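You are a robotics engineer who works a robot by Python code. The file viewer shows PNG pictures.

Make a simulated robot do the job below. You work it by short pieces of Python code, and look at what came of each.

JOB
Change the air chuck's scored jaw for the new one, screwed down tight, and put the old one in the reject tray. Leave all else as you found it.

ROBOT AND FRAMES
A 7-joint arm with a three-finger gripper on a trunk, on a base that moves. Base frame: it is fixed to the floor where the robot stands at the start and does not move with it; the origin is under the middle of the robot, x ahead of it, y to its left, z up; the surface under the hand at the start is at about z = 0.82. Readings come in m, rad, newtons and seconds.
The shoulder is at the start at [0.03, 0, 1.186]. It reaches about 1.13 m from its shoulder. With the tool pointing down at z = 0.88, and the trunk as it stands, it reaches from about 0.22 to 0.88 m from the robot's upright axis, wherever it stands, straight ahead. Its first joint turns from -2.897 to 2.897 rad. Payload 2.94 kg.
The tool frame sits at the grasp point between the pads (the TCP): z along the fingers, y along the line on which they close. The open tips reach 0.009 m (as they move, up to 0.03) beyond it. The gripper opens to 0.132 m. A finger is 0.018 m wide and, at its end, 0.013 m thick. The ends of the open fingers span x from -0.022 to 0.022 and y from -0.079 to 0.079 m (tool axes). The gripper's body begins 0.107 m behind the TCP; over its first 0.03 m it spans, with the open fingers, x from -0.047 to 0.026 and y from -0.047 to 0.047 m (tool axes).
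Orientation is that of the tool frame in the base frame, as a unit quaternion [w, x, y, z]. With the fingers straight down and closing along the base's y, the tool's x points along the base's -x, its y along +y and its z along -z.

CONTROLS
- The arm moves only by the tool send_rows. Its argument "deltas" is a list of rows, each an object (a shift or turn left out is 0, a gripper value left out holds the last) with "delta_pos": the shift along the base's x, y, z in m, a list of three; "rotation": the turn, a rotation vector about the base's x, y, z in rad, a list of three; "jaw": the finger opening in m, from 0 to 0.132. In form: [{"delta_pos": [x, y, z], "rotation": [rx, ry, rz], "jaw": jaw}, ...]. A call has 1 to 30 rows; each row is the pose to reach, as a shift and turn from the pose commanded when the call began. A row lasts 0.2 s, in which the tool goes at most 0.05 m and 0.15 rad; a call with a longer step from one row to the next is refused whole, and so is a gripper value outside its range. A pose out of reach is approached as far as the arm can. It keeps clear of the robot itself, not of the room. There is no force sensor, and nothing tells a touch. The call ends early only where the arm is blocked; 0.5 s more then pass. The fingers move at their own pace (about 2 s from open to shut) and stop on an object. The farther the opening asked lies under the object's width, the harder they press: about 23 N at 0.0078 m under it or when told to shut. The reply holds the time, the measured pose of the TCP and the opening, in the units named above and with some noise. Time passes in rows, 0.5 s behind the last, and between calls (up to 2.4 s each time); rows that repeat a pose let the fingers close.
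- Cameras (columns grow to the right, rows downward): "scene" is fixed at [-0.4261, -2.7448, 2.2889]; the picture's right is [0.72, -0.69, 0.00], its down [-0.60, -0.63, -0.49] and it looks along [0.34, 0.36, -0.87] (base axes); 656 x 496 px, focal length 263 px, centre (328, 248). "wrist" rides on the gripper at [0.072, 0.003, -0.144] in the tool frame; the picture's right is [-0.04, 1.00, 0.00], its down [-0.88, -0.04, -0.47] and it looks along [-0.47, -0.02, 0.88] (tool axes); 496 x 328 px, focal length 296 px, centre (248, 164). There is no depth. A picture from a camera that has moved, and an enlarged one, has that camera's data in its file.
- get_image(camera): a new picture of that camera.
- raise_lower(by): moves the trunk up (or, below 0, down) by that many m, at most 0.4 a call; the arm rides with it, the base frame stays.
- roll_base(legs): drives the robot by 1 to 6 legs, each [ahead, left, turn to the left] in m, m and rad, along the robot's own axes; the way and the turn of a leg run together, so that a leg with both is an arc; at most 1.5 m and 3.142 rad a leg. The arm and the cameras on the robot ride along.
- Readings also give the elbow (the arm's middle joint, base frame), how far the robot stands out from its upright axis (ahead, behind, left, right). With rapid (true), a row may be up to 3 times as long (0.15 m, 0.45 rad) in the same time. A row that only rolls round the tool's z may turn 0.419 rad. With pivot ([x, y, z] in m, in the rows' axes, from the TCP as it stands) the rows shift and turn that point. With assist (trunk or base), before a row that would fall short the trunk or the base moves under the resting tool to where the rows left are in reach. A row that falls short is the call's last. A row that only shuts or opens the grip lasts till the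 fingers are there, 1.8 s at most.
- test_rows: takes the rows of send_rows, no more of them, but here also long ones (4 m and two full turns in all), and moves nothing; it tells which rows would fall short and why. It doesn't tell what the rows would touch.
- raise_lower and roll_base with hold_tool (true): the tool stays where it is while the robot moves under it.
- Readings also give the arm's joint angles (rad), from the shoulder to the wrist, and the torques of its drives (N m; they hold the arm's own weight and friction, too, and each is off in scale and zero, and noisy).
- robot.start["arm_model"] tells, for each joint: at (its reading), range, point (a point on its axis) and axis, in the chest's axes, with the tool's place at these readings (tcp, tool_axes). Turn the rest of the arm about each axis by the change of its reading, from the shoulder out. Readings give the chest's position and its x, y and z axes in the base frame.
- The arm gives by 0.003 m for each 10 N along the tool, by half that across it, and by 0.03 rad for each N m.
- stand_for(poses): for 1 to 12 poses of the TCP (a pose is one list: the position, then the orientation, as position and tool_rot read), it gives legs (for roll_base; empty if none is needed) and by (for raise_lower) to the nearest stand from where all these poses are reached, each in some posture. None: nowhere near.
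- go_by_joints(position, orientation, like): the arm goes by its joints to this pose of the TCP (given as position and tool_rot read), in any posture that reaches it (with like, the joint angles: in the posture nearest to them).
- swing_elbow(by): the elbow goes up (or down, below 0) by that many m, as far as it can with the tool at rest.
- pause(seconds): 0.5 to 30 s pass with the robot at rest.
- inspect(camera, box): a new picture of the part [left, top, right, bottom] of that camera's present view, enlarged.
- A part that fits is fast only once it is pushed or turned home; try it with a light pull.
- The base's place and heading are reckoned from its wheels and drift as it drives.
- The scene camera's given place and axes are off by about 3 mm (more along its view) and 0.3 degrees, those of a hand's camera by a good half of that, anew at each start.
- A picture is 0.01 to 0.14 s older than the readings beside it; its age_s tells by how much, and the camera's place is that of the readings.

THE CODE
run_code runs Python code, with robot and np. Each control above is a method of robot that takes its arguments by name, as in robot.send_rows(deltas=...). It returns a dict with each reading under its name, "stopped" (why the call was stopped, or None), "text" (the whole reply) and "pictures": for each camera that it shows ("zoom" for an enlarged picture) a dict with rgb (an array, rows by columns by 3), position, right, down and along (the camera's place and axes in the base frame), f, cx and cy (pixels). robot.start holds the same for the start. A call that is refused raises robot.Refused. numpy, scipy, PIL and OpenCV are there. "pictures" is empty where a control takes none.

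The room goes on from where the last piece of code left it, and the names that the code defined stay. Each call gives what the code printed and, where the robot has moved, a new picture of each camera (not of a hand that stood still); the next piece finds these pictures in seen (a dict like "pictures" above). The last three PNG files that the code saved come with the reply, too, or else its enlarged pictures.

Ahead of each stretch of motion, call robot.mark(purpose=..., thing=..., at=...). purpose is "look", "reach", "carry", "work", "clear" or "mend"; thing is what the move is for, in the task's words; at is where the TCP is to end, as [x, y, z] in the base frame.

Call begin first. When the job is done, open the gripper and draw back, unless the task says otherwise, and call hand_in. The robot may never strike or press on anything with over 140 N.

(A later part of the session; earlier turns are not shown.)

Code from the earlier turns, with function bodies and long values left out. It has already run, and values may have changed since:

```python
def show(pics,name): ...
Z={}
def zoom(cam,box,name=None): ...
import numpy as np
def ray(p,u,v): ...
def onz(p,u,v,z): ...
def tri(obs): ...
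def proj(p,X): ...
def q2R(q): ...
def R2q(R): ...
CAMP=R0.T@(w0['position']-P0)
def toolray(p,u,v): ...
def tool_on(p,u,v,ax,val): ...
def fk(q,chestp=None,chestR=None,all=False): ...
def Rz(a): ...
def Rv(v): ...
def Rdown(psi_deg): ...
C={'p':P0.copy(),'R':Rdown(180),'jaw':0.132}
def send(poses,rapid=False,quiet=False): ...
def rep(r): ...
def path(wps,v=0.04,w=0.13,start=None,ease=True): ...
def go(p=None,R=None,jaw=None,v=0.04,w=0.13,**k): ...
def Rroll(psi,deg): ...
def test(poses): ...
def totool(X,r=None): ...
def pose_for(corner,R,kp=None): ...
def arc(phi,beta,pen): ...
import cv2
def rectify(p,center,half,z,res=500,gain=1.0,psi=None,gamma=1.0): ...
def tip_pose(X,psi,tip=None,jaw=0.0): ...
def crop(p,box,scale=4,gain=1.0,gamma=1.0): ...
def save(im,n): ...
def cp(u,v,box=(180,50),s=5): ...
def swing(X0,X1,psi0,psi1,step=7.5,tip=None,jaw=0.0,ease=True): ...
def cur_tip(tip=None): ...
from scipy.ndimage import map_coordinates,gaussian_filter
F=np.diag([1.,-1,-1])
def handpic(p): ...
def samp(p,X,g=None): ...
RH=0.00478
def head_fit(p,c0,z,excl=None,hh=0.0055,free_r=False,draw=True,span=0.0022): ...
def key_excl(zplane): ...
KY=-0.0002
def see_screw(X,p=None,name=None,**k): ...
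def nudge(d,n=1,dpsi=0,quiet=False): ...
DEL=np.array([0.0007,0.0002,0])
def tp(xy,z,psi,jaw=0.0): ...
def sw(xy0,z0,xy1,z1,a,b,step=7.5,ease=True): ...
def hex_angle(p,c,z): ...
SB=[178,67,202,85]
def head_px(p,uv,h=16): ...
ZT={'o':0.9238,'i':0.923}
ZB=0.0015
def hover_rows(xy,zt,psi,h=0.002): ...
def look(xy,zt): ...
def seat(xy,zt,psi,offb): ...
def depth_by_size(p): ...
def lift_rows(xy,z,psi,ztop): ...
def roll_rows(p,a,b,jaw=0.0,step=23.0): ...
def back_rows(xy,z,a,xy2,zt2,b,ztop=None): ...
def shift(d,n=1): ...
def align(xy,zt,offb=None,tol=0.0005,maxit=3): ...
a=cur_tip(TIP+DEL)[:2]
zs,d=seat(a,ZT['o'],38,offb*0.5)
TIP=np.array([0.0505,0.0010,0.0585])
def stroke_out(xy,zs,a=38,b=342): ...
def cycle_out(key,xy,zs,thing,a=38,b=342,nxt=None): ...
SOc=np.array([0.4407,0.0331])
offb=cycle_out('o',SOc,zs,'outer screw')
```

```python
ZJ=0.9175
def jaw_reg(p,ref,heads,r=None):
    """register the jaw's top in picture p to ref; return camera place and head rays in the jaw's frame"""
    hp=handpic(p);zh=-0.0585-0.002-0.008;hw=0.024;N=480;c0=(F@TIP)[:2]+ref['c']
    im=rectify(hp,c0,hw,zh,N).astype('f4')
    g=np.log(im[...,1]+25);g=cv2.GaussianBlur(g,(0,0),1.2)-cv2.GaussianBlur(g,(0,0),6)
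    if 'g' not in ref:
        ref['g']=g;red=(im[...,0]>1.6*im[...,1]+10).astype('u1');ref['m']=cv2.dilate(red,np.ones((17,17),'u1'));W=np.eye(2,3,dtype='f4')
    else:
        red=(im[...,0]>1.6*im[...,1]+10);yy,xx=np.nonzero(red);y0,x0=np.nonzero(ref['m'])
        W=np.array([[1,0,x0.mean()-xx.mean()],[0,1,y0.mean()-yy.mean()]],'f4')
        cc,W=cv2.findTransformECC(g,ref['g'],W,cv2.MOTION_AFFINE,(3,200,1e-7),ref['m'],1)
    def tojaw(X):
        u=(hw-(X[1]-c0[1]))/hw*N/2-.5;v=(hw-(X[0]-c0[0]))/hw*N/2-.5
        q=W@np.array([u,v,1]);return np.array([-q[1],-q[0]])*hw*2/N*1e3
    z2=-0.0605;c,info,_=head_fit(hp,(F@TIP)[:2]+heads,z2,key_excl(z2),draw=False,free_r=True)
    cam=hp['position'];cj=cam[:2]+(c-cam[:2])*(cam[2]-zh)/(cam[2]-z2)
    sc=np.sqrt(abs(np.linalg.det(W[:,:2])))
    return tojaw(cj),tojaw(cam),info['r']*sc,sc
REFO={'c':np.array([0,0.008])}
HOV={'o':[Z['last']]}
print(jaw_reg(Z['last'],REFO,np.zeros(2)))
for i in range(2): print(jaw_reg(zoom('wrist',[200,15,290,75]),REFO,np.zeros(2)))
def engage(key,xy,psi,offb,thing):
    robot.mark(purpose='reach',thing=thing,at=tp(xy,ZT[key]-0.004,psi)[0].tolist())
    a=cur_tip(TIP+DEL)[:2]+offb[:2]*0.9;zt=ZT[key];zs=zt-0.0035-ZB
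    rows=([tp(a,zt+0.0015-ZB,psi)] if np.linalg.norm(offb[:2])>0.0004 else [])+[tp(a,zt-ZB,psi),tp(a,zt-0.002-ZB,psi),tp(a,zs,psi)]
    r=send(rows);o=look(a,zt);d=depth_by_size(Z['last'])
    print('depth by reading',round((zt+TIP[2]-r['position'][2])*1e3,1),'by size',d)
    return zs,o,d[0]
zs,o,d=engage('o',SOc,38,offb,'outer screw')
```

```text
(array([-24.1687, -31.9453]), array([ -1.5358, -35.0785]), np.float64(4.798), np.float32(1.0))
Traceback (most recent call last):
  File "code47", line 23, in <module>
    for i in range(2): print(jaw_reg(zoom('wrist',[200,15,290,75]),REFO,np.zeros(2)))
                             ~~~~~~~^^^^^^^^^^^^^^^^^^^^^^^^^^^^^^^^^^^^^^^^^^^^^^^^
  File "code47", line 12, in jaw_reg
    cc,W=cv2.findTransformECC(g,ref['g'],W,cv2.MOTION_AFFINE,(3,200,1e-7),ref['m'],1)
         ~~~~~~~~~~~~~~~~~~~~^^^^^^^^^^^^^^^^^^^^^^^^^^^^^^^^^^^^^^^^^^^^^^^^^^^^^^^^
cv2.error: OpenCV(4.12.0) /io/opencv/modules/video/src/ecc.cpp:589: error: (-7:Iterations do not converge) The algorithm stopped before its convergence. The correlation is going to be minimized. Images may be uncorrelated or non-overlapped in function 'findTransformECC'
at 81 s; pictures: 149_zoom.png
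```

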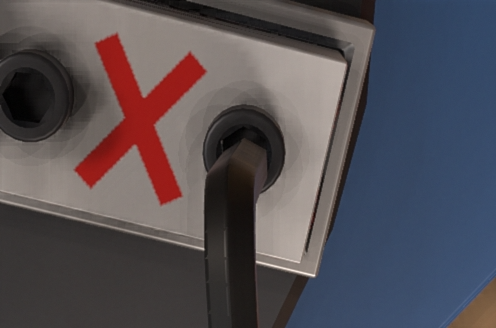

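```python
def cross_frame(hp,zh,c0,hw=0.03,N=600):
    im=rectify(hp,c0,hw,zh,N).astype(float);rd=(im[...,0]-im[...,1])/(im[...,0]+im[...,1]+8)
    n,lab,st,_=cv2.connectedComponentsWithStats((rd>0.38).astype('u1'));k=1+st[1:,4].argmax()
    m=cv2.dilate((lab==k).astype('u1'),np.ones((7,7),'u1'))>0
    hi=np.median(rd[lab==k]);w=np.clip((rd-0.25*hi)/(0.4*hi),0,1)*m
    t=(np.arange(N)+.5)/N*2*hw-hw;z=(c0[0]-t)[:,None]+1j*(c0[1]-t)[None,:]
    zc=(w*z).sum()/w.sum();d=z-zc
    return zc,np.angle((w*d**4).sum())/4,np.sqrt((w*abs(d)**2).sum()/w.sum())
def rise_gauge(p):
    hp=handpic(p);zh=-0.068;zc,ang,sz=cross_frame(hp,zh,(F@TIP)[:2])
    z2=-0.0605;c,info,_=head_fit(hp,(F@TIP)[:2],z2,key_excl(z2),draw=False,free_r=True)
    cam=hp['position'];k=(cam[2]-zh)/(cam[2]-z2);cj=cam[:2]+(c-cam[:2])*k
    f=lambda X:(complex(*X)-zc)*np.exp(-1j*ang)*(0.0055/sz)*1e3
    return dict(head=np.round(f(cj),3),cam=np.round(f(cam[:2]),2),r=round(info['r']*k*0.0055/sz,3),ang=round(np.degrees(ang),2),sz=round(sz*1e3,3))
print(rise_gauge(Z['last']))
for i in range(2): print(rise_gauge(zoom('wrist',[200,15,290,75])))
for k in ('w8_a','w9_a','w10_a','w12_a','w13_a','w14_a','w15_a','end'): print(k,rise_gauge(Z[k]))
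def engage(key,xy,psi,offb,thing):
    robot.mark(purpose='reach',thing=thing,at=tp(xy,ZT[key]-0.004,psi)[0].tolist())
    a=cur_tip(TIP+DEL)[:2]+offb[:2]*0.9;zt=ZT[key];zs=zt-0.0035-ZB
    rows=([tp(a,zt+0.0015-ZB,psi)] if np.linalg.norm(offb[:2])>0.0004 else [])+[tp(a,zt-ZB,psi),tp(a,zt-0.002-ZB,psi),tp(a,zs,psi)]
    r=send(rows);o=look(a,zt);d=depth_by_size(Z['last'])
    print('depth by reading',round((zt+TIP[2]-r['position'][2])*1e3,1),'by size',d)
    return zs,o,d[0]
zs,o,d=engage('o',SOc,38,offb,'outer screw')
print(rise_gauge(Z['last']))
```

```text
{'head': np.complex128(-9.083-8.079j), 'cam': np.complex128(7.85-20.99j), 'r': np.float64(4.647), 'ang': np.float64(29.45), 'sz': np.float64(5.888)}
{'head': np.complex128(-9.081-8.087j), 'cam': np.complex128(7.85-20.99j), 'r': np.float64(4.649), 'ang': np.float64(29.44), 'sz': np.float64(5.889)}
{'head': np.complex128(-9.082-8.078j), 'cam': np.complex128(7.85-20.99j), 'r': np.float64(4.646), 'ang': np.float64(29.44), 'sz': np.float64(5.889)}
w8_a {'head': np.complex128(-9.007-8.414j), 'cam': np.complex128(13.22-15.16j), 'r': np.float64(4.571), 'ang': np.float64(8.24), 'sz': np.float64(5.734)}
w9_a {'head': np.complex128(-9.004-8.438j), 'cam': np.complex128(12.97-14.3j), 'r': np.float64(4.578), 'ang': np.float64(8.12), 'sz': np.float64(5.847)}
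w10_a {'head': np.complex128(-9.01-8.429j), 'cam': np.complex128(13.1-14.13j), 'r': np.float64(4.576), 'ang': np.float64(8.12), 'sz': np.float64(5.918)}
w12_a {'head': np.complex128(-9.295-8.519j), 'cam': np.complex128(13.36-11.28j), 'r': np.float64(4.741), 'ang': np.float64(-1.23), 'sz': np.float64(5.868)}
w13_a {'head': np.complex128(-9.473-8.651j), 'cam': np.complex128(13.1-2.62j), 'r': np.float64(4.851), 'ang': np.float64(-22.67), 'sz': np.float64(5.717)}
w14_a {'head': np.complex128(8.065+8.972j), 'cam': np.complex128(24.96-5.45j), 'r': np.float64(4.614), 'ang': np.float64(32.47), 'sz': np.float64(6.061)}
w15_a {'head': np.complex128(7.204-11.087j), 'cam': np.complex128(30.22-15.15j), 'r': np.float64(4.93), 'ang': np.float64(2.35), 'sz': np.float64(5.645)}
end {'head': np.complex128(6.946-10.573j), 'cam': np.complex128(30.14-15.19j), 'r': np.float64(4.128), 'ang': np.float64(3.6), 'sz': np.float64(5.585)}
t 81.7 pos [0.3986, 0.0023, 0.98] err mm [-1.6  -0.54  1.04] rot err deg [-0.15  0.07  0.17] gap 0.0051
   q [-0.005, -0.087, 0.602, 2.112, -0.002, 0.517, 2.482] tau [-1.16, -14.74, -17.25, -10.34, 0.21, -0.61, -0.02]
offset hand mm [-0.23  0.  ] base mm [-0.18 -0.14] {'n': 53, 'inl': 43, 'r': 4.78} screw by readings [0.4361 0.0326 0.9255]
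depth by reading 4.0 by size (np.float64(3.5), 43, array([50.12, -0.99]))
{'head': np.complex128(-9.103-8.064j), 'cam': np.complex128(8.61-21.54j), 'r': np.float64(4.651), 'ang': np.float64(29.44), 'sz': np.float64(6.026)}
at 82 s; pictures: scene, wrist, a.png
```

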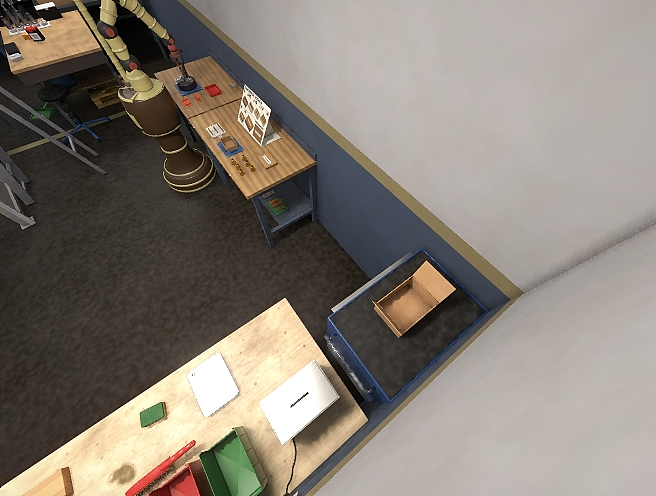

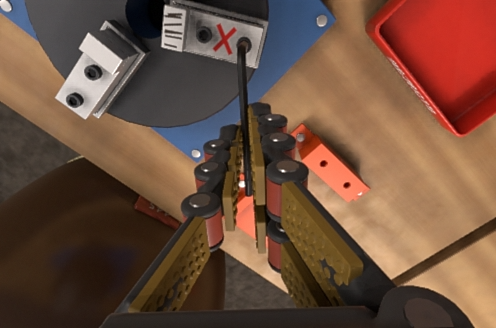

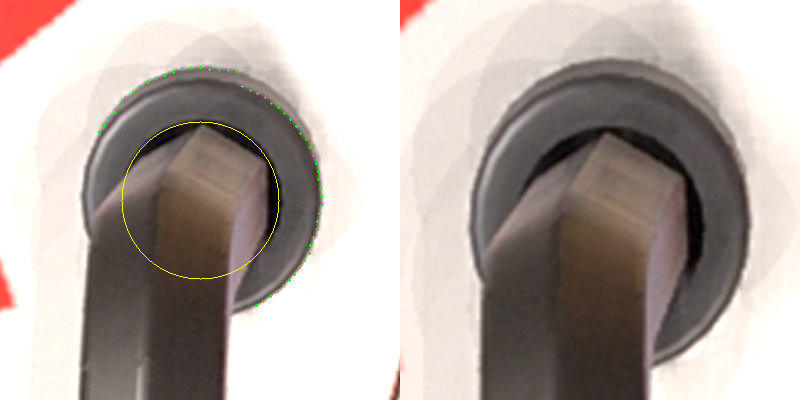

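```python
S0={'o':complex(-8.425,-8.587)}
def height(p,key='o'):
    g=rise_gauge(p);e=S0[key]-g['cam'];q=(g['head']-S0[key])/e
    out=dict(h_par=round(float(q.real*203-5.5),2),side=round(float(q.imag*abs(e)),2),h_size=round(float((g['r']/4.576-1)*200),2));return out
print(height(HOV['o'][0]))
hprev=height(HOV['o'][0])['h_par']
for i in range(3):
    offb=cycle_out('o',SOc,zs,'outer screw');HOV['o'].append(Z['last'])
    h=height(Z['last']);print('== stroke',len(HOV['o'])+2,h,ZT['o'])
    if h['h_par']-hprev<0.45 or abs(h['side'])>0.12 or np.linalg.norm(offb)>0.002: print('look');break
    hprev=h['h_par']
    zs,o,d=engage('o',SOc,38,offb,'outer screw')
    if d<1.5 or np.linalg.norm(o)>0.0007: print('not seated?');break
s=zoom('scene',SB,'s_o6');save(np.hstack([crop(Z[k],[270,250,370,320],5) for k in ('s8','s_o3','s_o6')]),'b.png')
```

```text
{'h_par': 2.75, 'side': -0.01, 'h_size': 3.1}
t 90.3 pos [0.392, 0.0508, 0.9822] err mm [-0.38  0.74  1.89] rot err deg [-0.21  0.15  0.17] gap 0.0051
   q [-0.141, -0.108, 0.614, 2.114, -0.007, 0.52, -2.681] tau [-1.83, -14.18, -17.65, -9.51, 0.17, 0.0, -0.09]
t 95.9 pos [0.3988, 0.0022, 0.9859] err mm [-0.82 -0.32  0.6 ] rot err deg [-0.25  0.03  0.17] gap 0.0051
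   q [-0.007, -0.115, 0.616, 2.101, -0.007, 0.536, 2.489] tau [-2.07, -13.98, -17.01, -10.2, 0.0, -0.26, 0.04]
offset hand mm [-0.41  0.33] base mm [-0.53  0.01] {'n': 54, 'inl': 43, 'r': 4.78} screw by readings [0.438  0.0331 0.9263]
== stroke 4 {'h_par': 3.65, 'side': -0.0, 'h_size': 4.24} 0.9262966666666667
t 97.0 pos [0.3981, 0.0044, 0.9838] err mm [-1.04  1.86  4.  ] rot err deg [-0.07 -0.15  0.07] gap 0.0051
   q [-0.009, -0.11, 0.623, 2.101, -0.003, 0.524, 2.489] tau [-1.63, -13.11, -15.44, -8.94, 0.09, -0.4, -0.02]
offset hand mm [-0.4 -0.4] base mm [-0.07 -0.56] {'n': 55, 'inl': 42, 'r': 4.78} screw by readings [0.4367 0.0331 0.9263]
depth by reading 1.0 by size (np.float64(1.3), 42, array([50.27, -1.41]))
not seated?
at 97 s; pictures: scene, wrist, a.png, b.png
```

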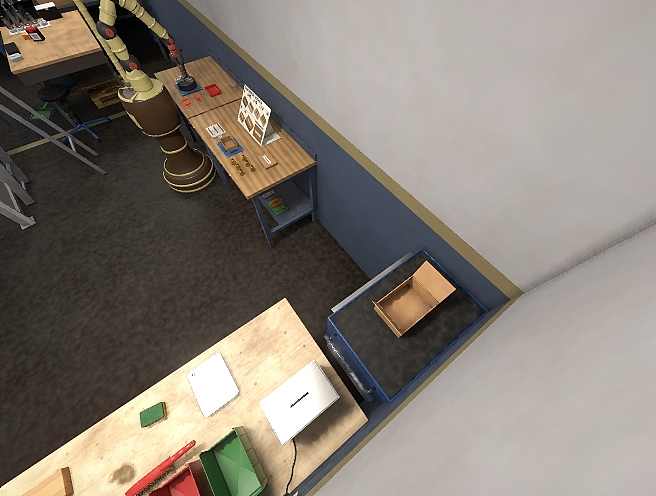

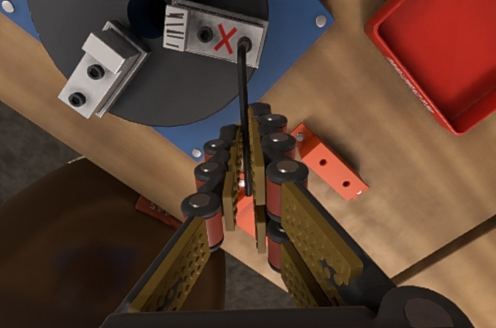

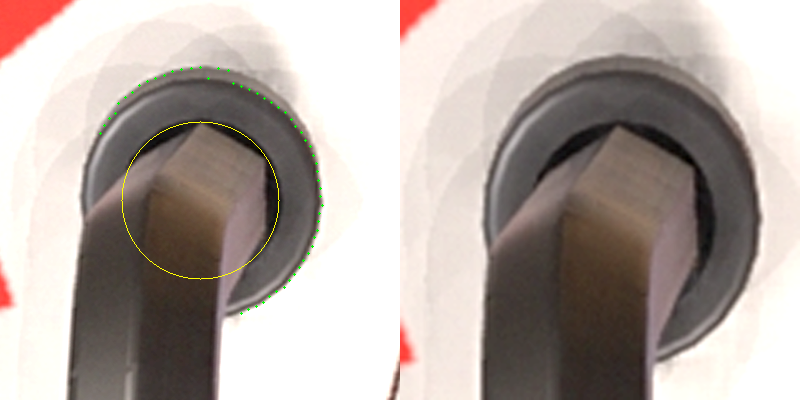

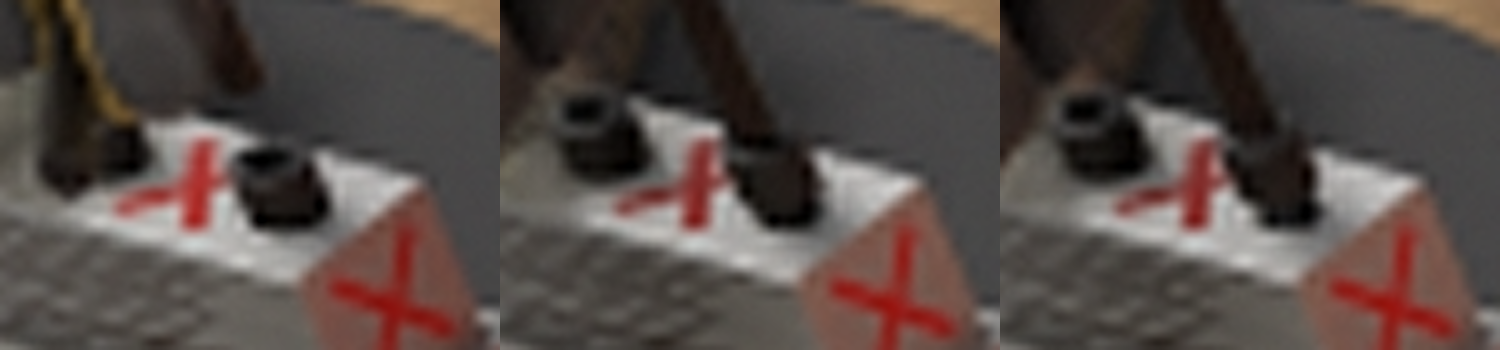

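```python
def engage(key,xy,psi,offb,thing,gain=0.6):
    robot.mark(purpose='reach',thing=thing,at=tp(xy,ZT[key]-0.004,psi)[0].tolist())
    a=cur_tip(TIP+DEL)[:2]+offb[:2]*gain;zt=ZT[key];zs=zt-0.0035-ZB
    rows=([tp(a,zt+0.0015-ZB,psi)] if np.linalg.norm(offb[:2])>0.0006 else [])+[tp(a,zt-ZB,psi),tp(a,zt-0.002-ZB,psi),tp(a,zs,psi)]
    r=send(rows,quiet=True);o=look(a,zt);d=depth_by_size(Z['last'])
    print('depth by reading',round((zt+TIP[2]-r['position'][2])*1e3,1),'by size',d)
    return zs,o,d[0]
hprev=3.65
for i in range(3):
    offb=cycle_out('o',SOc,zs,'outer screw');HOV['o'].append(Z['last'])
    h=height(Z['last']);print('== stroke',len(HOV['o'])+2,h,ZT['o'])
    if h['h_par']-hprev<0.45 or abs(h['side'])>0.12 or np.linalg.norm(offb)>0.002: print('look');break
    hprev=h['h_par']
    zs,o,d=engage('o',SOc,38,offb,'outer screw')
    if d<0.9 or np.linalg.norm(o)>0.0008: print('not seated?');break
s=zoom('scene',SB,'s_o7');save(np.hstack([crop(Z[k],[270,250,370,320],5) for k in ('s8','s_o6','s_o7')]),'b.png')
```

```text
t 105.5 pos [0.3916, 0.0508, 0.9841] err mm [-0.78  0.74  2.96] rot err deg [-0.08  0.24  0.05] gap 0.0051
   q [-0.14, -0.119, 0.63, 2.101, -0.002, 0.531, -2.688] tau [-1.47, -13.21, -18.13, -10.59, 0.08, -0.42, -0.07]
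t 110.9 pos [0.4006, 0.0021, 0.988] err mm [ 0.98 -0.42  1.87] rot err deg [0.11 0.04 0.28] gap 0.0051
   q [-0.003, -0.12, 0.63, 2.093, 0.002, 0.536, 2.475] tau [-1.06, -14.18, -17.44, -9.33, -0.07, -0.18, -0.03]
offset hand mm [-0.42 -0.02] base mm [-0.32 -0.27] {'n': 55, 'inl': 45, 'r': 4.78} screw by readings [0.4373 0.0333 0.9271]
== stroke 5 {'h_par': 4.04, 'side': 0.0, 'h_size': 4.11} 0.92713
look
at 111 s; pictures: scene, wrist, a.png, b.png
```

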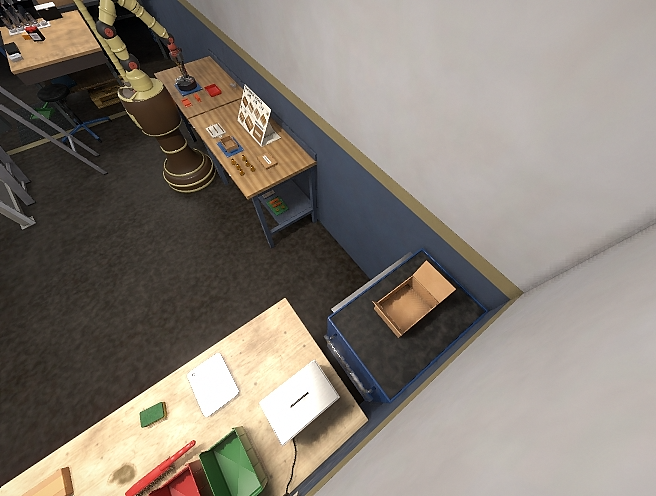

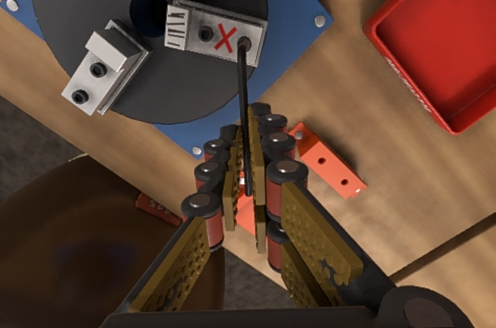

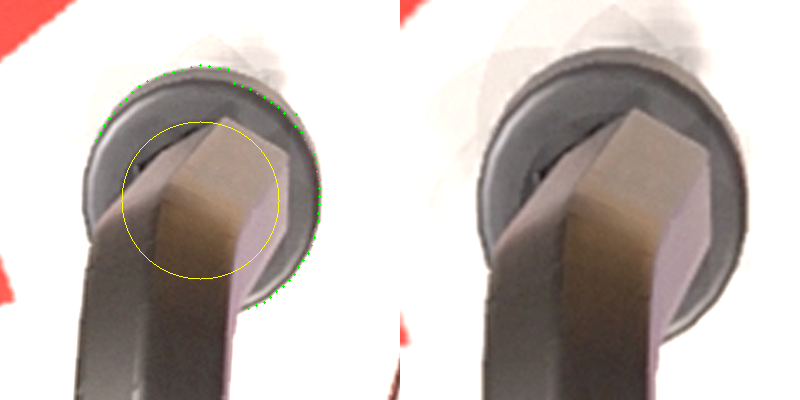

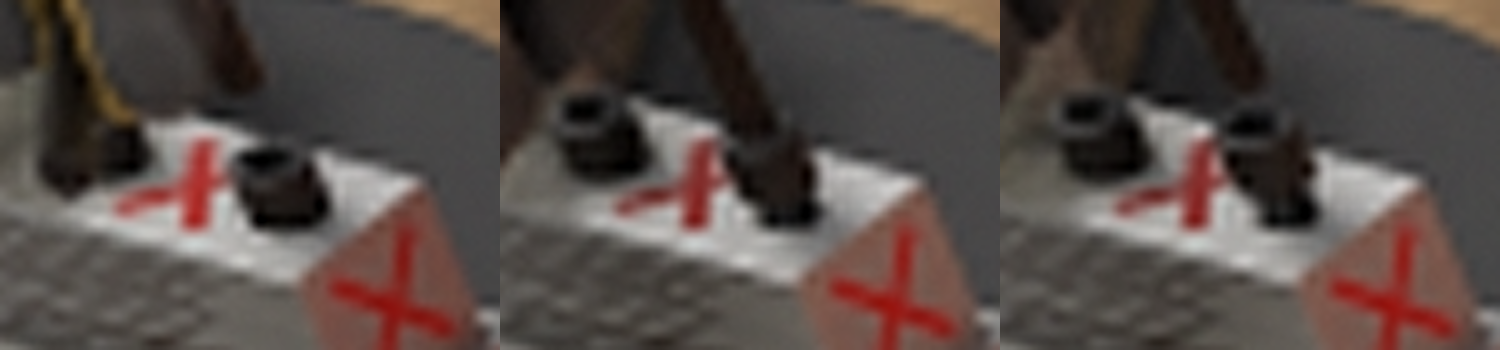

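```python
def tip_track(p,guess=None,draw=None):
    hp=handpic(p);im=p['rgb'].astype(float);s=gaussian_filter(im,(0.8,0.8,0))
    ch=(s[...,0]-s[...,1])/(s.mean(2)+15);lum=np.log(s.mean(2)+10)
    g=(F@(TIP if guess is None else guess));r=0.00282
    V=[r*np.array([np.cos(a),np.sin(a)]) for a in np.radians([0,-60,-120])+np.radians(-1)]
    pts=[];ns=[]
    for a,b in ((V[0],V[1]),(V[1],V[2])):
        n=(a+b)/np.linalg.norm(a+b)
        for f in np.linspace(0.1,0.9,12): pts.append(a+f*(b-a));ns.append(n)
    pts=np.array(pts);ns=np.array(ns);t=np.arange(-0.0015,0.00151,0.00004)
    G=np.stack(np.meshgrid(t,t,indexing='ij'),-1)[:,:,None,:]+g[:2]+pts
    def S(img,o): return samp(hp,np.concatenate([G+ns*o,np.full(G.shape[:-1]+(1,),g[2])],-1).reshape(-1,3),img).reshape(G.shape[:-1])
    sc=(np.clip(S(ch,-0.0002)-S(ch,0.0002),-0.15,0.15)*4+np.clip(np.abs(S(lum,-0.00013)-S(lum,0.00013)),0,0.25)).mean(-1)
    i,j=np.unravel_index(sc.argmax(),sc.shape);c=g[:2]+[t[i],t[j]]
    return np.array([c[0],-c[1],TIP[2]]),sc.max(),[proj(hp,np.r_[c+v,g[2]]) for v in V]
ims=[]
for p in [Z['w8_a'],Z['w9_a']]+HOV['o']:
    t,s,pp=tip_track(p);print(t*1e3,round(s,2))
    im=crop(p,[190,100,290,220],3,2.0,0.8).copy()
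    for q in pp: cv2.circle(im,(int((q[0]-190)*3),int((q[1]-100)*3)),2,(0,255,0),-1)
    ims.append(im)
save(np.hstack(ims),'a.png')
for i in range(3): print(height(zoom('wrist',[200,15,290,75])))
save(np.hstack(ims),'a.png')
```

```text
[49.8   1.46 58.5 ] 0.45
[49.88  1.5  58.5 ] 0.5
[50.28  1.46 58.5 ] 0.62
[50.28  1.58 58.5 ] 0.51
[50.8   2.14 58.5 ] 0.46
{'h_par': 3.95, 'side': 0.01, 'h_size': 3.93}
{'h_par': 3.93, 'side': 0.01, 'h_size': 4.24}
{'h_par': 3.93, 'side': 0.01, 'h_size': 4.15}
at 111 s; pictures: a.png
```

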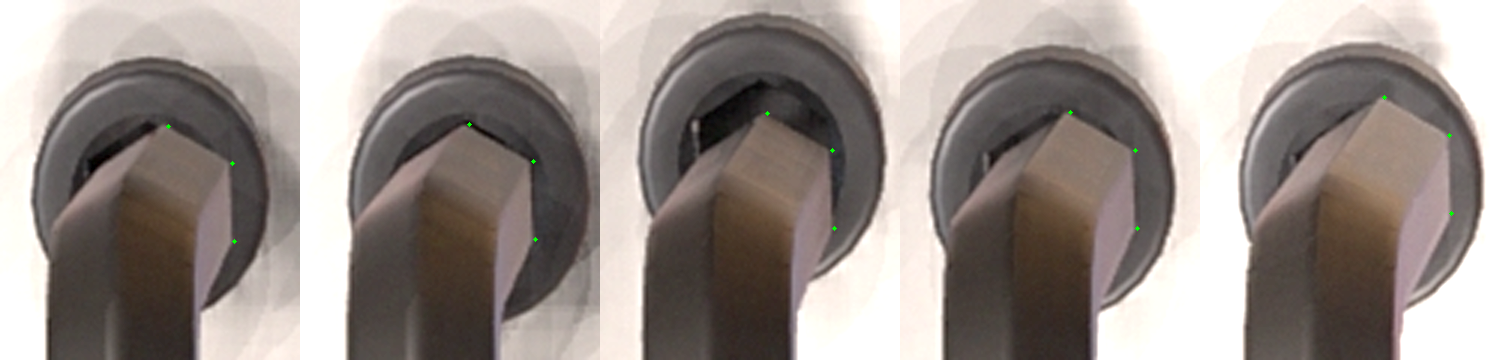

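```python
def look(xy,zt,track=True):
    global TIP
    p=zoom('wrist',[200,15,290,75]);Z['last']=p
    if track:
        t,s,pp=tip_track(p)
        if s>0.25: TIP=t-[0,0.0001,0]
        print('tip',np.round(TIP*1e3,2),round(s,2),end=' ')
    offb,im=see_screw(np.r_[xy,zt],p)
    save(np.hstack([im,cv2.resize(crop(p,[180,100,300,220],4,2.0,0.8),(400,400))]),'a.png');return offb
def engage(key,xy,psi,offb,thing,gain=0.75):
    robot.mark(purpose='reach',thing=thing,at=tp(xy,ZT[key]-0.004,psi)[0].tolist())
    a=cur_tip(TIP+DEL)[:2]+offb[:2]*gain;zt=ZT[key];zs=zt-0.0035-ZB
    rows=([tp(a,zt+0.0015-ZB,psi)] if np.linalg.norm(offb[:2])>0.0006 else [])+[tp(a,zt-ZB,psi),tp(a,zt-0.002-ZB,psi),tp(a,zs,psi)]
    r=send(rows,quiet=True);o=look(a,zt,False);d=depth_by_size(Z['last'])
    print('depth by reading',round((zt+TIP[2]-r['position'][2])*1e3,1),'by size',d)
    return zs,o,d[0]
def cycle_out(key,xy,zs,thing,a=38,b=342):
    global TIP
    TIP=np.array([TIP[0],0.0005,TIP[2]])
    rows,z1=stroke_out(xy,zs,a,b)
    robot.mark(purpose='work',thing=thing,at=rows[-1][0].tolist())
    r=send(rows);Z['end']=zoom('wrist',[200,15,290,75])
    ZT[key]+=0.001*(b-a-4)/360
    robot.mark(purpose='reach',thing=thing,at=tp(xy,ZT[key]-0.004,b-304)[0].tolist())
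    rows=lift_rows(xy,z1,b-2,0.939);TIP=np.array([TIP[0],0.0012,TIP[2]])
    rows+=roll_rows(rows[-1][0],b-2,b-304)
    rows+=path([tp(xy,0.938,b-304)],v=0.018,start=rows[-1])+hover_rows(xy,ZT[key],b-304)
    r=send(rows)
    return look(xy,ZT[key])
offb=look(SOc,ZT['o'])
zs,o,d=engage('o',SOc,38,offb,'outer screw')
```

```text
tip [50.8  2.  58.5] 0.45 offset hand mm [-0.72  0.98] base mm [-1.17  0.33] {'n': 54, 'inl': 43, 'r': 4.78} screw by readings [0.4373 0.0333 0.9271]
offset hand mm [0.26 0.05] base mm [0.18 0.2 ] {'n': 57, 'inl': 45, 'r': 4.78} screw by readings [0.4388 0.0324 0.9271]
depth by reading 3.8 by size (np.float64(1.9), 48, array([50.95, -1.98]))
at 112 s; pictures: scene, wrist, a.png
```

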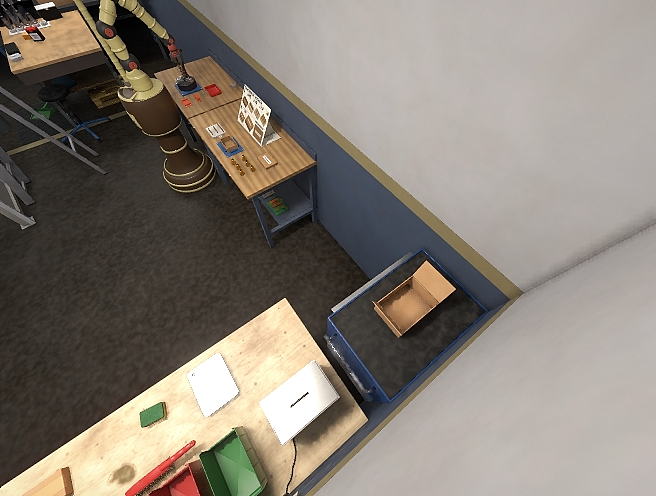

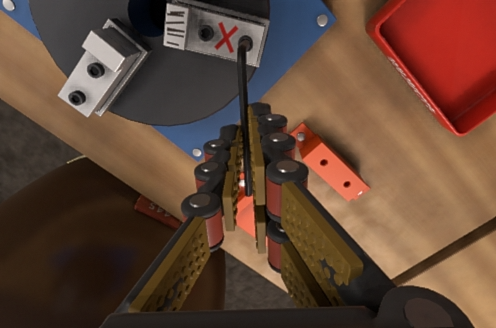

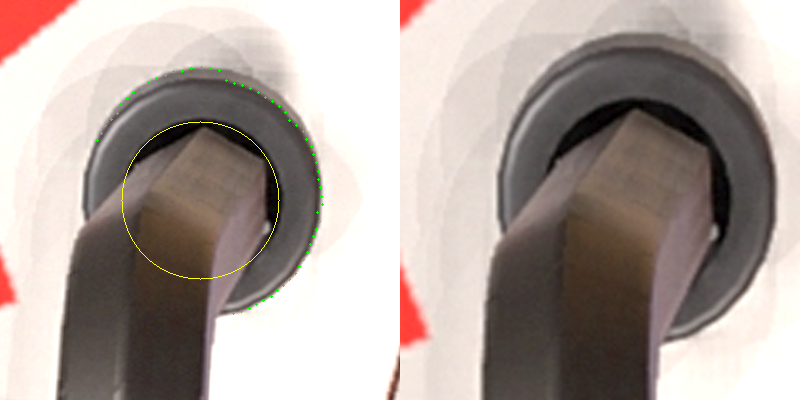

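```python
offb=cycle_out('o',SOc,zs,'outer screw');HOV['o'].append(Z['last'])
print(height(Z['last']),height(zoom('wrist',[200,15,290,75])),height(zoom('wrist',[200,15,290,75])))
s=zoom('scene',SB,'s_o8');save(np.hstack([crop(Z[k],[270,250,370,320],5) for k in ('s8','s_o7','s_o8')]),'b.png')
save(crop(Z['end'],[180,100,300,220],4,2.0,0.8),'c.png')
```

```text
t 120.5 pos [0.3918, 0.0497, 0.9826] err mm [-0.14  0.02  0.63] rot err deg [-0.08  0.24 -0.06] gap 0.0047
   q [-0.14, -0.122, 0.646, 2.094, -0.005, 0.525, -2.681] tau [-2.06, -13.71, -17.43, -9.7, -0.21, -0.26, 0.05]
t 125.9 pos [0.399, 0.0033, 0.9897] err mm [-0.26  0.8   2.74] rot err deg [-0.29  0.14  0.17] gap 0.0047
   q [-0.009, -0.127, 0.639, 2.087, -0.009, 0.541, 2.494] tau [-1.83, -13.64, -17.55, -10.36, -0.11, -0.08, 0.01]
tip [51.02  1.04 58.5 ] 0.6 offset hand mm [-0.65  0.16] base mm [-0.61 -0.28] {'n': 54, 'inl': 43, 'r': 4.78} screw by readings [0.4383 0.0335 0.928 ]
{'h_par': 4.17, 'side': 0.03, 'h_size': 5.07} {'h_par': 4.21, 'side': 0.03, 'h_size': 5.11} {'h_par': 4.21, 'side': 0.02, 'h_size': 5.07}
at 126 s; pictures: scene, wrist, a.png, b.png, c.png
```

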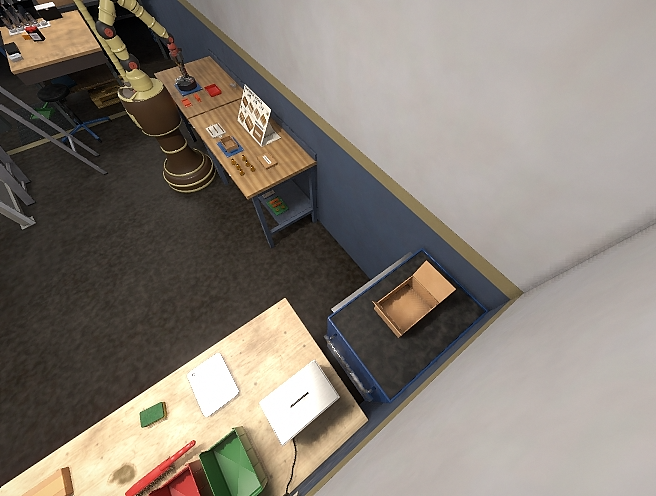

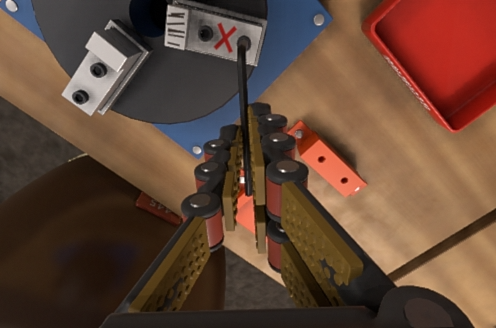

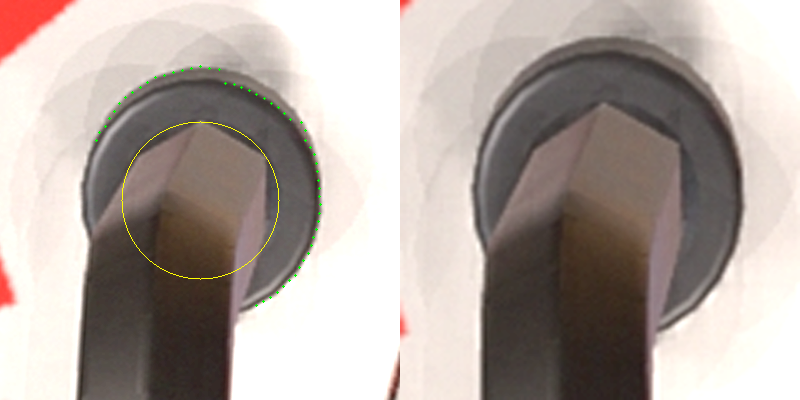

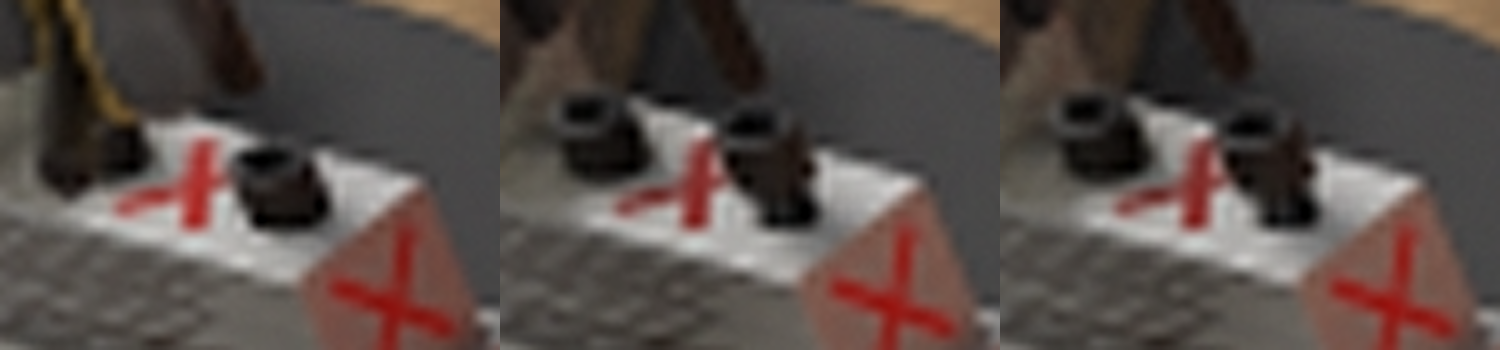

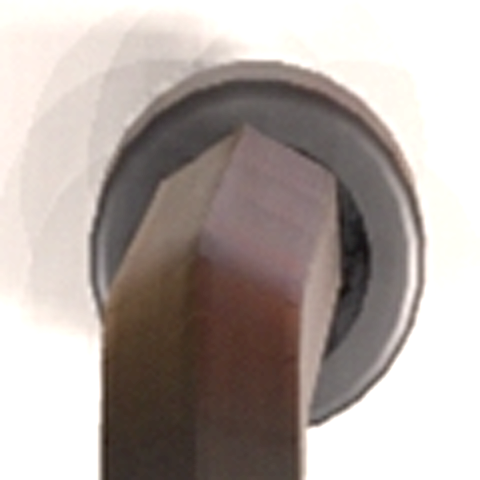

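```python
KB=np.array([0.0498,0.0003])   # tip's x,y in the tool frame when the short arm is upright
def key_state(t):
    pitch=(t[0]-KB[0])/0.033;roll=(t[1]-KB[1])/0.033
    return np.array([t[0],t[1],0.0585-pitch*0.050]),pitch,roll
def tip_track2(p):
    t,s,pp=tip_track(p,TIP);cam=CAMP
    for i in range(3):
        z=key_state(t)[0][2];t=cam+(t-cam)*(z-cam[2])/(t[2]-cam[2])
    return t-[0,0.0001,0],s
KT={'pitch':0.,'roll':0.}
def Rkey(psi):
    d=np.array([KT['pitch'],KT['roll'],1.]);d/=np.linalg.norm(d);ax=np.cross(d,[0,0,1])
    return Rdown(psi)@Rv(ax)
def tip_pose(X,psi,tip=None,jaw=0.0):
    R=Rkey(psi);return (np.array(X)-R@(TIP if tip is None else tip),R,jaw)
t,s=tip_track2(Z['last']);TIP,pi_,ro_=key_state(t);print(TIP*1e3,np.degrees([pi_,ro_]))
KT.update(pitch=pi_,roll=0.)
print(Rkey(38)@np.array([pi_,0,1]))
ZT['o']=0.9271
robot.mark(purpose='mend',thing='hex key',at=tp(SOc+[-0.005,-0.004],ZT['o']+0.004,38)[0].tolist())
r=send(path([tp(SOc+[-0.0055,-0.0045],ZT['o']+0.004,38)],v=0.005))
p=zoom('wrist',[200,10,290,70],'w20')
c,info,im=head_fit(p,np.array([0.4375,0.0333]),ZT['o'],free_r=True);print(c,info,hex_angle(p,c,ZT['o']))
save(crop(p,[0,0,496,328],2,1.8,0.8),'a.png')
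```

```text
[51.2831  1.0732 56.2529] [2.575  1.3425]
[ 0.     0.    -1.001]
t 126.8 pos [0.395, -0.0009, 0.9897] err mm [-0.48 -0.09  0.07] rot err deg [-0.25  0.13  0.18] gap 0.0047
   q [-0.017, -0.115, 0.63, 2.077, -0.052, 0.585, 2.539] tau [-1.18, -14.52, -17.51, -9.44, -0.11, 0.1, -0.03]
[0.4366 0.0332] {'n': 90, 'inl': 80, 'r': np.float64(4.784)} 45.308944071100804
at 127 s; pictures: scene, wrist, a.png
```

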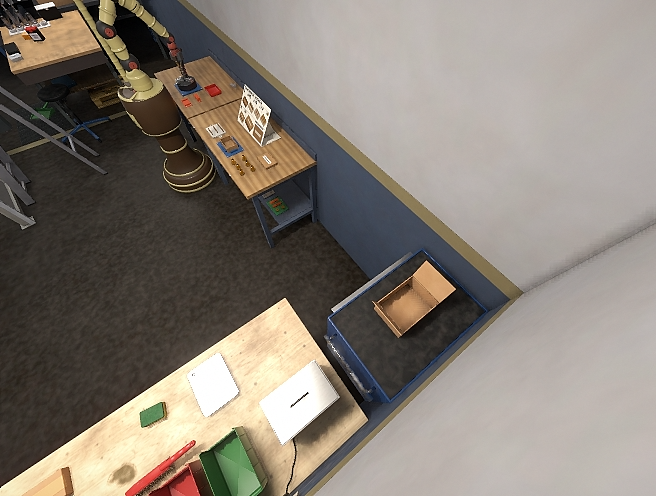

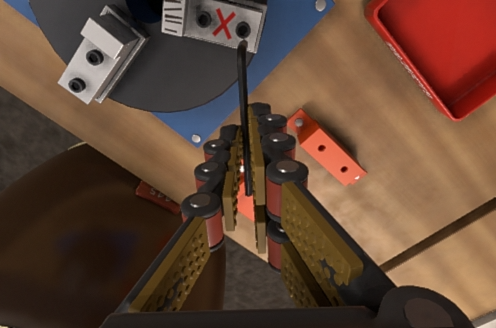

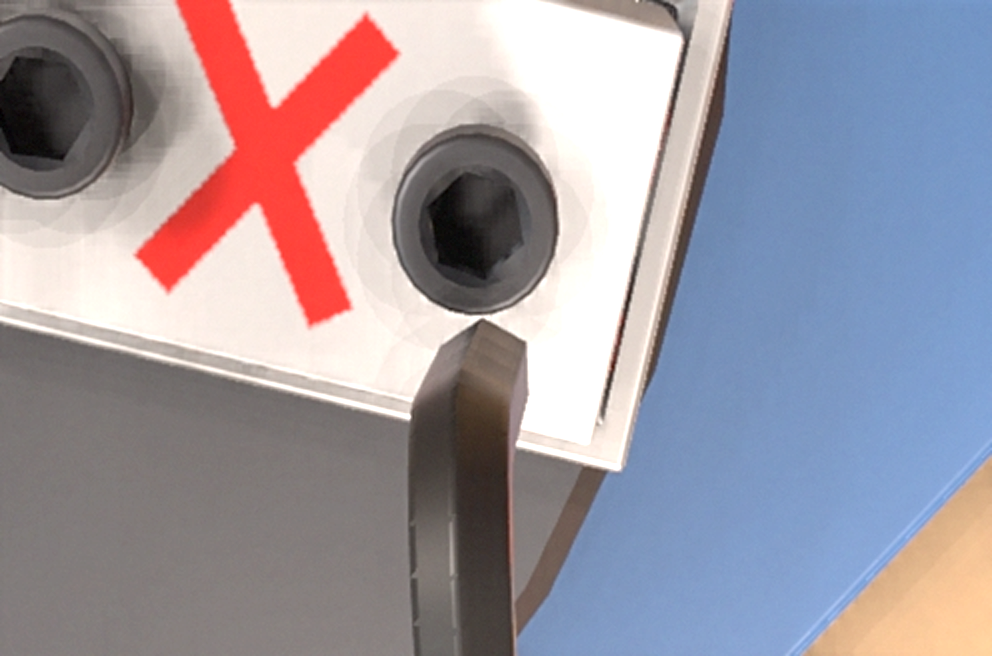

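```python
def setF():
    global F
    F=Rkey(0)
def key_excl(zplane):
    hp=F@CAMP;T=F@TIP
    def ex(E):
        k=(hp[2]-zplane)/(hp[2]-T[2]-0.032);yc=hp[1]+(KY-hp[1])*k
        kt=(hp[2]-zplane)/(hp[2]-T[2]);tc=hp[:2]+(T[:2]-hp[:2])*kt
        return ((np.abs(E[:,1]-yc)<0.0025*k+0.0006)&(E[:,0]<tc[0]+0.003))|(np.linalg.norm(E-tc,axis=1)<0.0036)
    return ex
def tip_track(p):
    hp=handpic(p);im=p['rgb'].astype(float);s=gaussian_filter(im,(0.8,0.8,0))
    ch=(s[...,0]-s[...,1])/(s.mean(2)+15);lum=np.log(s.mean(2)+10)
    g=F@TIP;r=0.00282
    V=[r*np.array([np.cos(a),np.sin(a)]) for a in np.radians([0,-60,-120])+np.radians(-1)]
    pts=[];ns=[]
    for a,b in ((V[0],V[1]),(V[1],V[2])):
        n=(a+b)/np.linalg.norm(a+b)
        for f in np.linspace(0.1,0.9,12): pts.append(a+f*(b-a));ns.append(n)
    pts=np.array(pts);ns=np.array(ns);t=np.arange(-0.0015,0.00151,0.00004)
    G=np.stack(np.meshgrid(t,t,indexing='ij'),-1)[:,:,None,:]+g[:2]+pts
    def S(img,o): return samp(hp,np.concatenate([G+ns*o,np.full(G.shape[:-1]+(1,),g[2])],-1).reshape(-1,3),img).reshape(G.shape[:-1])
    sc=(np.clip(S(ch,-0.0002)-S(ch,0.0002),-0.15,0.15)*4+np.clip(np.abs(S(lum,-0.00013)-S(lum,0.00013)),0,0.25)).mean(-1)
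    i,j=np.unravel_index(sc.argmax(),sc.shape);c=g[:2]+[t[i],t[j]]
    T=F.T@np.r_[c,g[2]]
    for i in range(3):
        z=key_state(T)[0][2];T=CAMP+(T-CAMP)*(z-CAMP[2])/(T[2]-CAMP[2])
    return T-[0,0.0001,0],sc.max(),[proj(hp,np.r_[c+v,g[2]]) for v in V]
def depth_by_size(p):
    T=F@TIP;zh=T[2]+0.002;c,info,_=head_fit(handpic(p),T[:2],zh,key_excl(zh),free_r=True,draw=False)
    hp=(F@CAMP)[2];D=(hp-zh)*RH*1e3/info['r'];return round(float((hp-D-T[2])*1e3+1.1),1),info['inl']
def look(xy,zt,track=True):
    global TIP
    setF();p=zoom('wrist',[200,15,290,75]);Z['last']=p;pp=[]
    if track:
        t,s,pp=tip_track(p)
        if s>0.25: TIP=t
        print('tip',np.round(TIP*1e3,2),round(s,2),end=' ')
    T=F@TIP;zh=zt-C['r']['position'][2]
    c,info,im=head_fit(handpic(p),T[:2],zh,key_excl(zh))
    off=np.r_[c-T[:2],0];offb=C['R']@F.T@off
    print('off hand',np.round(off[:2]*1e3,2),'base',np.round(offb[:2]*1e3,2),'gap',round((T[2]-zh)*1e3,1),info['inl'])
    cr=crop(p,[180,100,300,220],4,2.0,0.8).copy()
    for q in pp: cv2.circle(cr,(int((q[0]-180)*4),int((q[1]-100)*4)),2,(0,255,0),-1)
    Z['panel']=np.hstack([im,cv2.resize(cr,(400,400))]);save(Z['panel'],'a.png');return offb
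def rise_gauge(p):
    hp=handpic(p);T=F@TIP;zh=T[2]-0.011;zc,ang,sz=cross_frame(hp,zh,T[:2])
    z2=T[2]-0.002;c,info,_=head_fit(hp,T[:2],z2,key_excl(z2),draw=False,free_r=True)
    cam=hp['position'];k=(cam[2]-zh)/(cam[2]-z2);cj=cam[:2]+(c-cam[:2])*k
    f=lambda X:(complex(*X)-zc)*np.exp(-1j*ang)*(0.0055/sz)*1e3
    return dict(head=np.round(f(cj),3),cam=np.round(f(cam[:2]),2),r=round(info['r']*k*0.0055/sz,3),ang=round(np.degrees(ang),2),sz=round(sz*1e3,3))
robot.mark(purpose='reach',thing='outer screw',at=tp(SOc,ZT['o']-0.004,46)[0].tolist())
r=send(sw(cur_tip(TIP+DEL),ZT['o']+0.004,SOc,ZT['o']+0.003,38,46,4)+hover_rows(SOc,ZT['o'],46)[1:])
offb=look(SOc,ZT['o']);print(height(Z['last']),depth_by_size(Z['last']))
```

```text
t 127.9 pos [0.4045, -0.0009, 0.9886] err mm [-0.96  0.66  2.47] rot err deg [ 0.02  0.17 -0.21] gap 0.0047
   q [-0.019, -0.093, 0.628, 2.054, -0.059, 0.585, 2.409] tau [-1.45, -14.09, -17.45, -9.69, -0.2, 0.03, 0.08]
tip [51.26  1.11 56.29] 0.71 off hand [-0.62 -0.  ] base [-0.43 -0.45] gap 3.0 40
{'h_par': 4.08, 'side': -0.02, 'h_size': 4.68} (-2.5, 40)
at 128 s; pictures: scene, wrist, a.png
```

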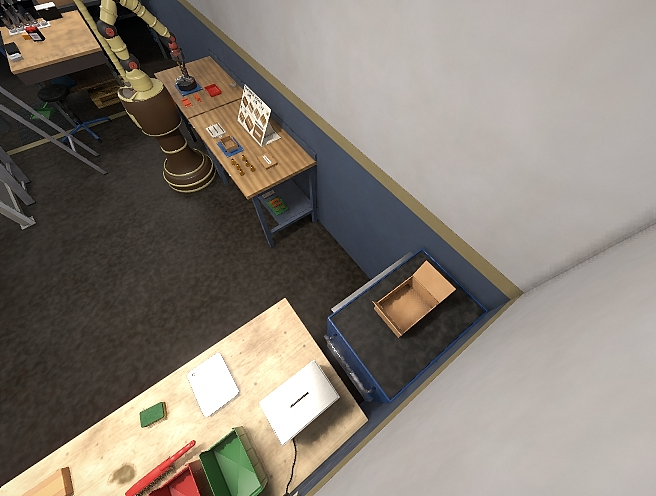

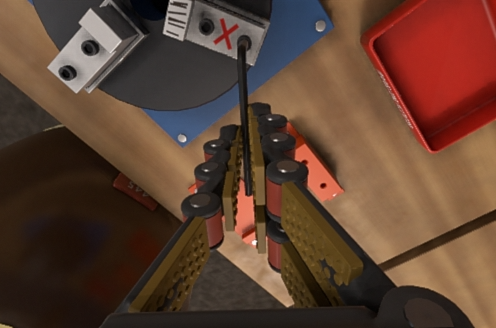

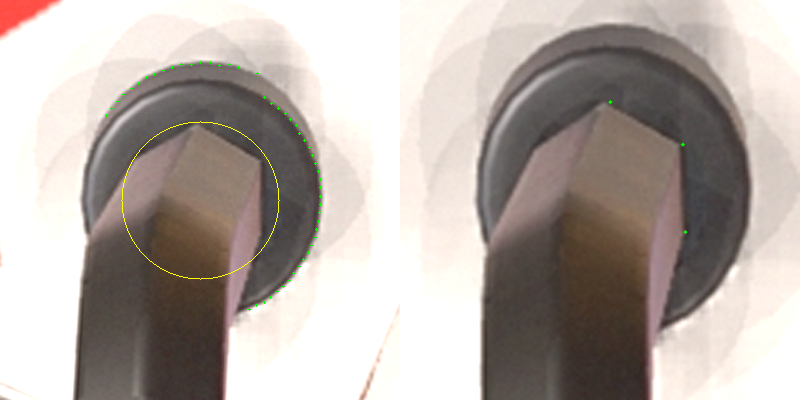

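```python
def engage(key,xy,psi,offb,thing,gain=0.7):
    robot.mark(purpose='reach',thing=thing,at=tp(xy,ZT[key]-0.004,psi)[0].tolist())
    a=cur_tip(TIP+DEL)[:2]+offb[:2]*gain;zt=ZT[key];zs=zt-0.004-ZB
    rows=([tp(a,zt+0.0015-ZB,psi)] if np.linalg.norm(offb[:2])>0.0006 else [])+[tp(a,zt-ZB,psi),tp(a,zt-0.002-ZB,psi),tp(a,zs,psi)]
    r=send(rows,quiet=True);o=look(a,zt,False);d=depth_by_size(Z['last'])
    print('depth by size',d)
    return zs,o,d[0]
zs,o,d=engage('o',SOc,46,offb,'outer screw')
```

```text
off hand [ 0.2 -0.1] base [0.21 0.07] gap -3.8 41
depth by size (4.8, 41)
at 129 s; pictures: scene, wrist, a.png
```

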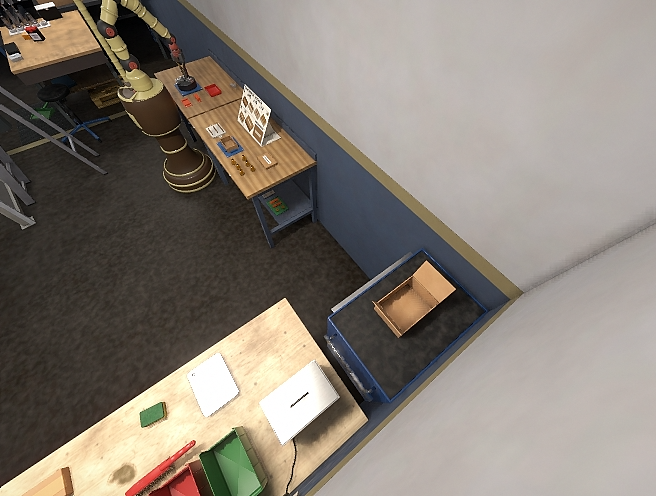

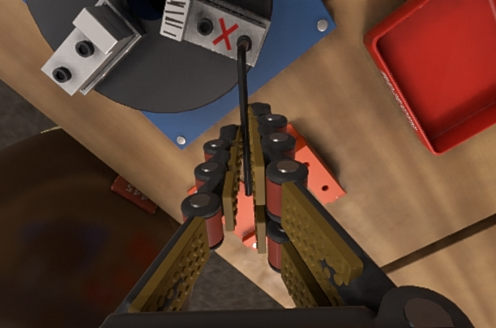

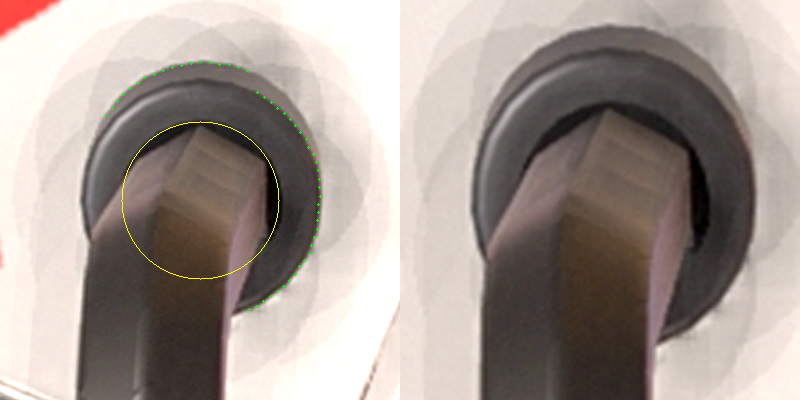

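```python
def roll_rows(p,R,dpsi,jaw=0.0,step=23.0):
    n=int(np.ceil(abs(dpsi)/step))+1;w=np.ones(n);w[0]=w[-1]=0.5;s=np.cumsum(w)/w.sum()
    return [(np.array(p).copy(),R@Rv([0,0,-np.radians(dpsi*f)]),jaw) for f in s]
def return_rows(xy,z1,a,xy2,zt2,b):
    global TIP
    ztop=max(0.938,max(ZT.values())+0.009)+0.1*abs(KT['pitch'])
    rows=lift_rows(xy,z1,a,ztop);TIP=np.array([TIP[0],0.0010,TIP[2]])
    rows+=roll_rows(rows[-1][0],rows[-1][1],b-a)
    return rows+path([tp(xy2,zt2+0.010,b)],v=0.018,start=rows[-1])+hover_rows(xy2,zt2,b)
def cycle_out(key,xy,zs,thing,a=38,b=342,to=None):
    global TIP
    TIP=np.array([TIP[0],0.0006,TIP[2]])
    rise=0.001*(b-a)/360;z1=zs+0.0003+rise*0.6
    rows=sw(xy,zs+0.0003,xy,z1,a,b,8.2)
    robot.mark(purpose='work',thing=thing,at=rows[-1][0].tolist())
    r=send(rows);ZT[key]+=0.001*(b-a-4)/360
    look(xy,ZT[key],False);Z['end']=Z['last'];save(Z['panel'],'c.png');print('end depth',depth_by_size(Z['end']))
    k2,xy2,b2,th2=to or (key,xy,b-304,thing)
    KT['pitch']=key_state(TIP)[1]
    robot.mark(purpose='reach',thing=th2,at=tp(xy2,ZT[k2]-0.004,b2)[0].tolist())
    r=send(return_rows(xy,z1,b-2,xy2,ZT[k2],b2))
    return look(xy2,ZT[k2])
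offb=cycle_out('o',SOc,zs,'outer screw',46,342);HOV['o'].append(Z['last'])
print(height(Z['last']),height(zoom('wrist',[200,15,290,75])))
s=zoom('scene',SB,'s_o9');save(np.hstack([crop(Z[k],[270,250,370,320],5) for k in ('s_o7','s_o8','s_o9')]),'b.png')
```

```text
t 137.4 pos [0.3931, 0.0491, 0.9828] err mm [-0.88 -0.02  1.84] rot err deg [ 0.05 -0.03 -0.08] gap 0.0047
   q [-0.117, -0.112, 0.658, 2.058, 0.038, 0.574, -2.74] tau [-1.26, -13.84, -18.43, -10.1, -0.31, -0.06, 0.08]
off hand [-0.9   0.77] base [-0.62  1.01] gap -3.6 14
end depth (-1.9, 15)
t 143.0 pos [0.4006, 0.0041, 0.9886] err mm [-0.42  0.48  1.66] rot err deg [0.13 0.06 0.17] gap 0.0047
   q [-0.028, -0.091, 0.614, 2.077, -0.045, 0.574, 2.543] tau [-1.03, -14.9, -17.76, -9.92, -0.13, 0.12, 0.0]
tip [51.38  1.36 56.11] 0.54 off hand [-0.33 -1.07] base [ 0.4  -1.05] gap 2.4 49
{'h_par': 2.65, 'side': 0.31, 'h_size': 4.94} {'h_par': 2.64, 'side': 0.31, 'h_size': 4.98}
at 143 s; pictures: scene, wrist, c.png, a.png, b.png
```

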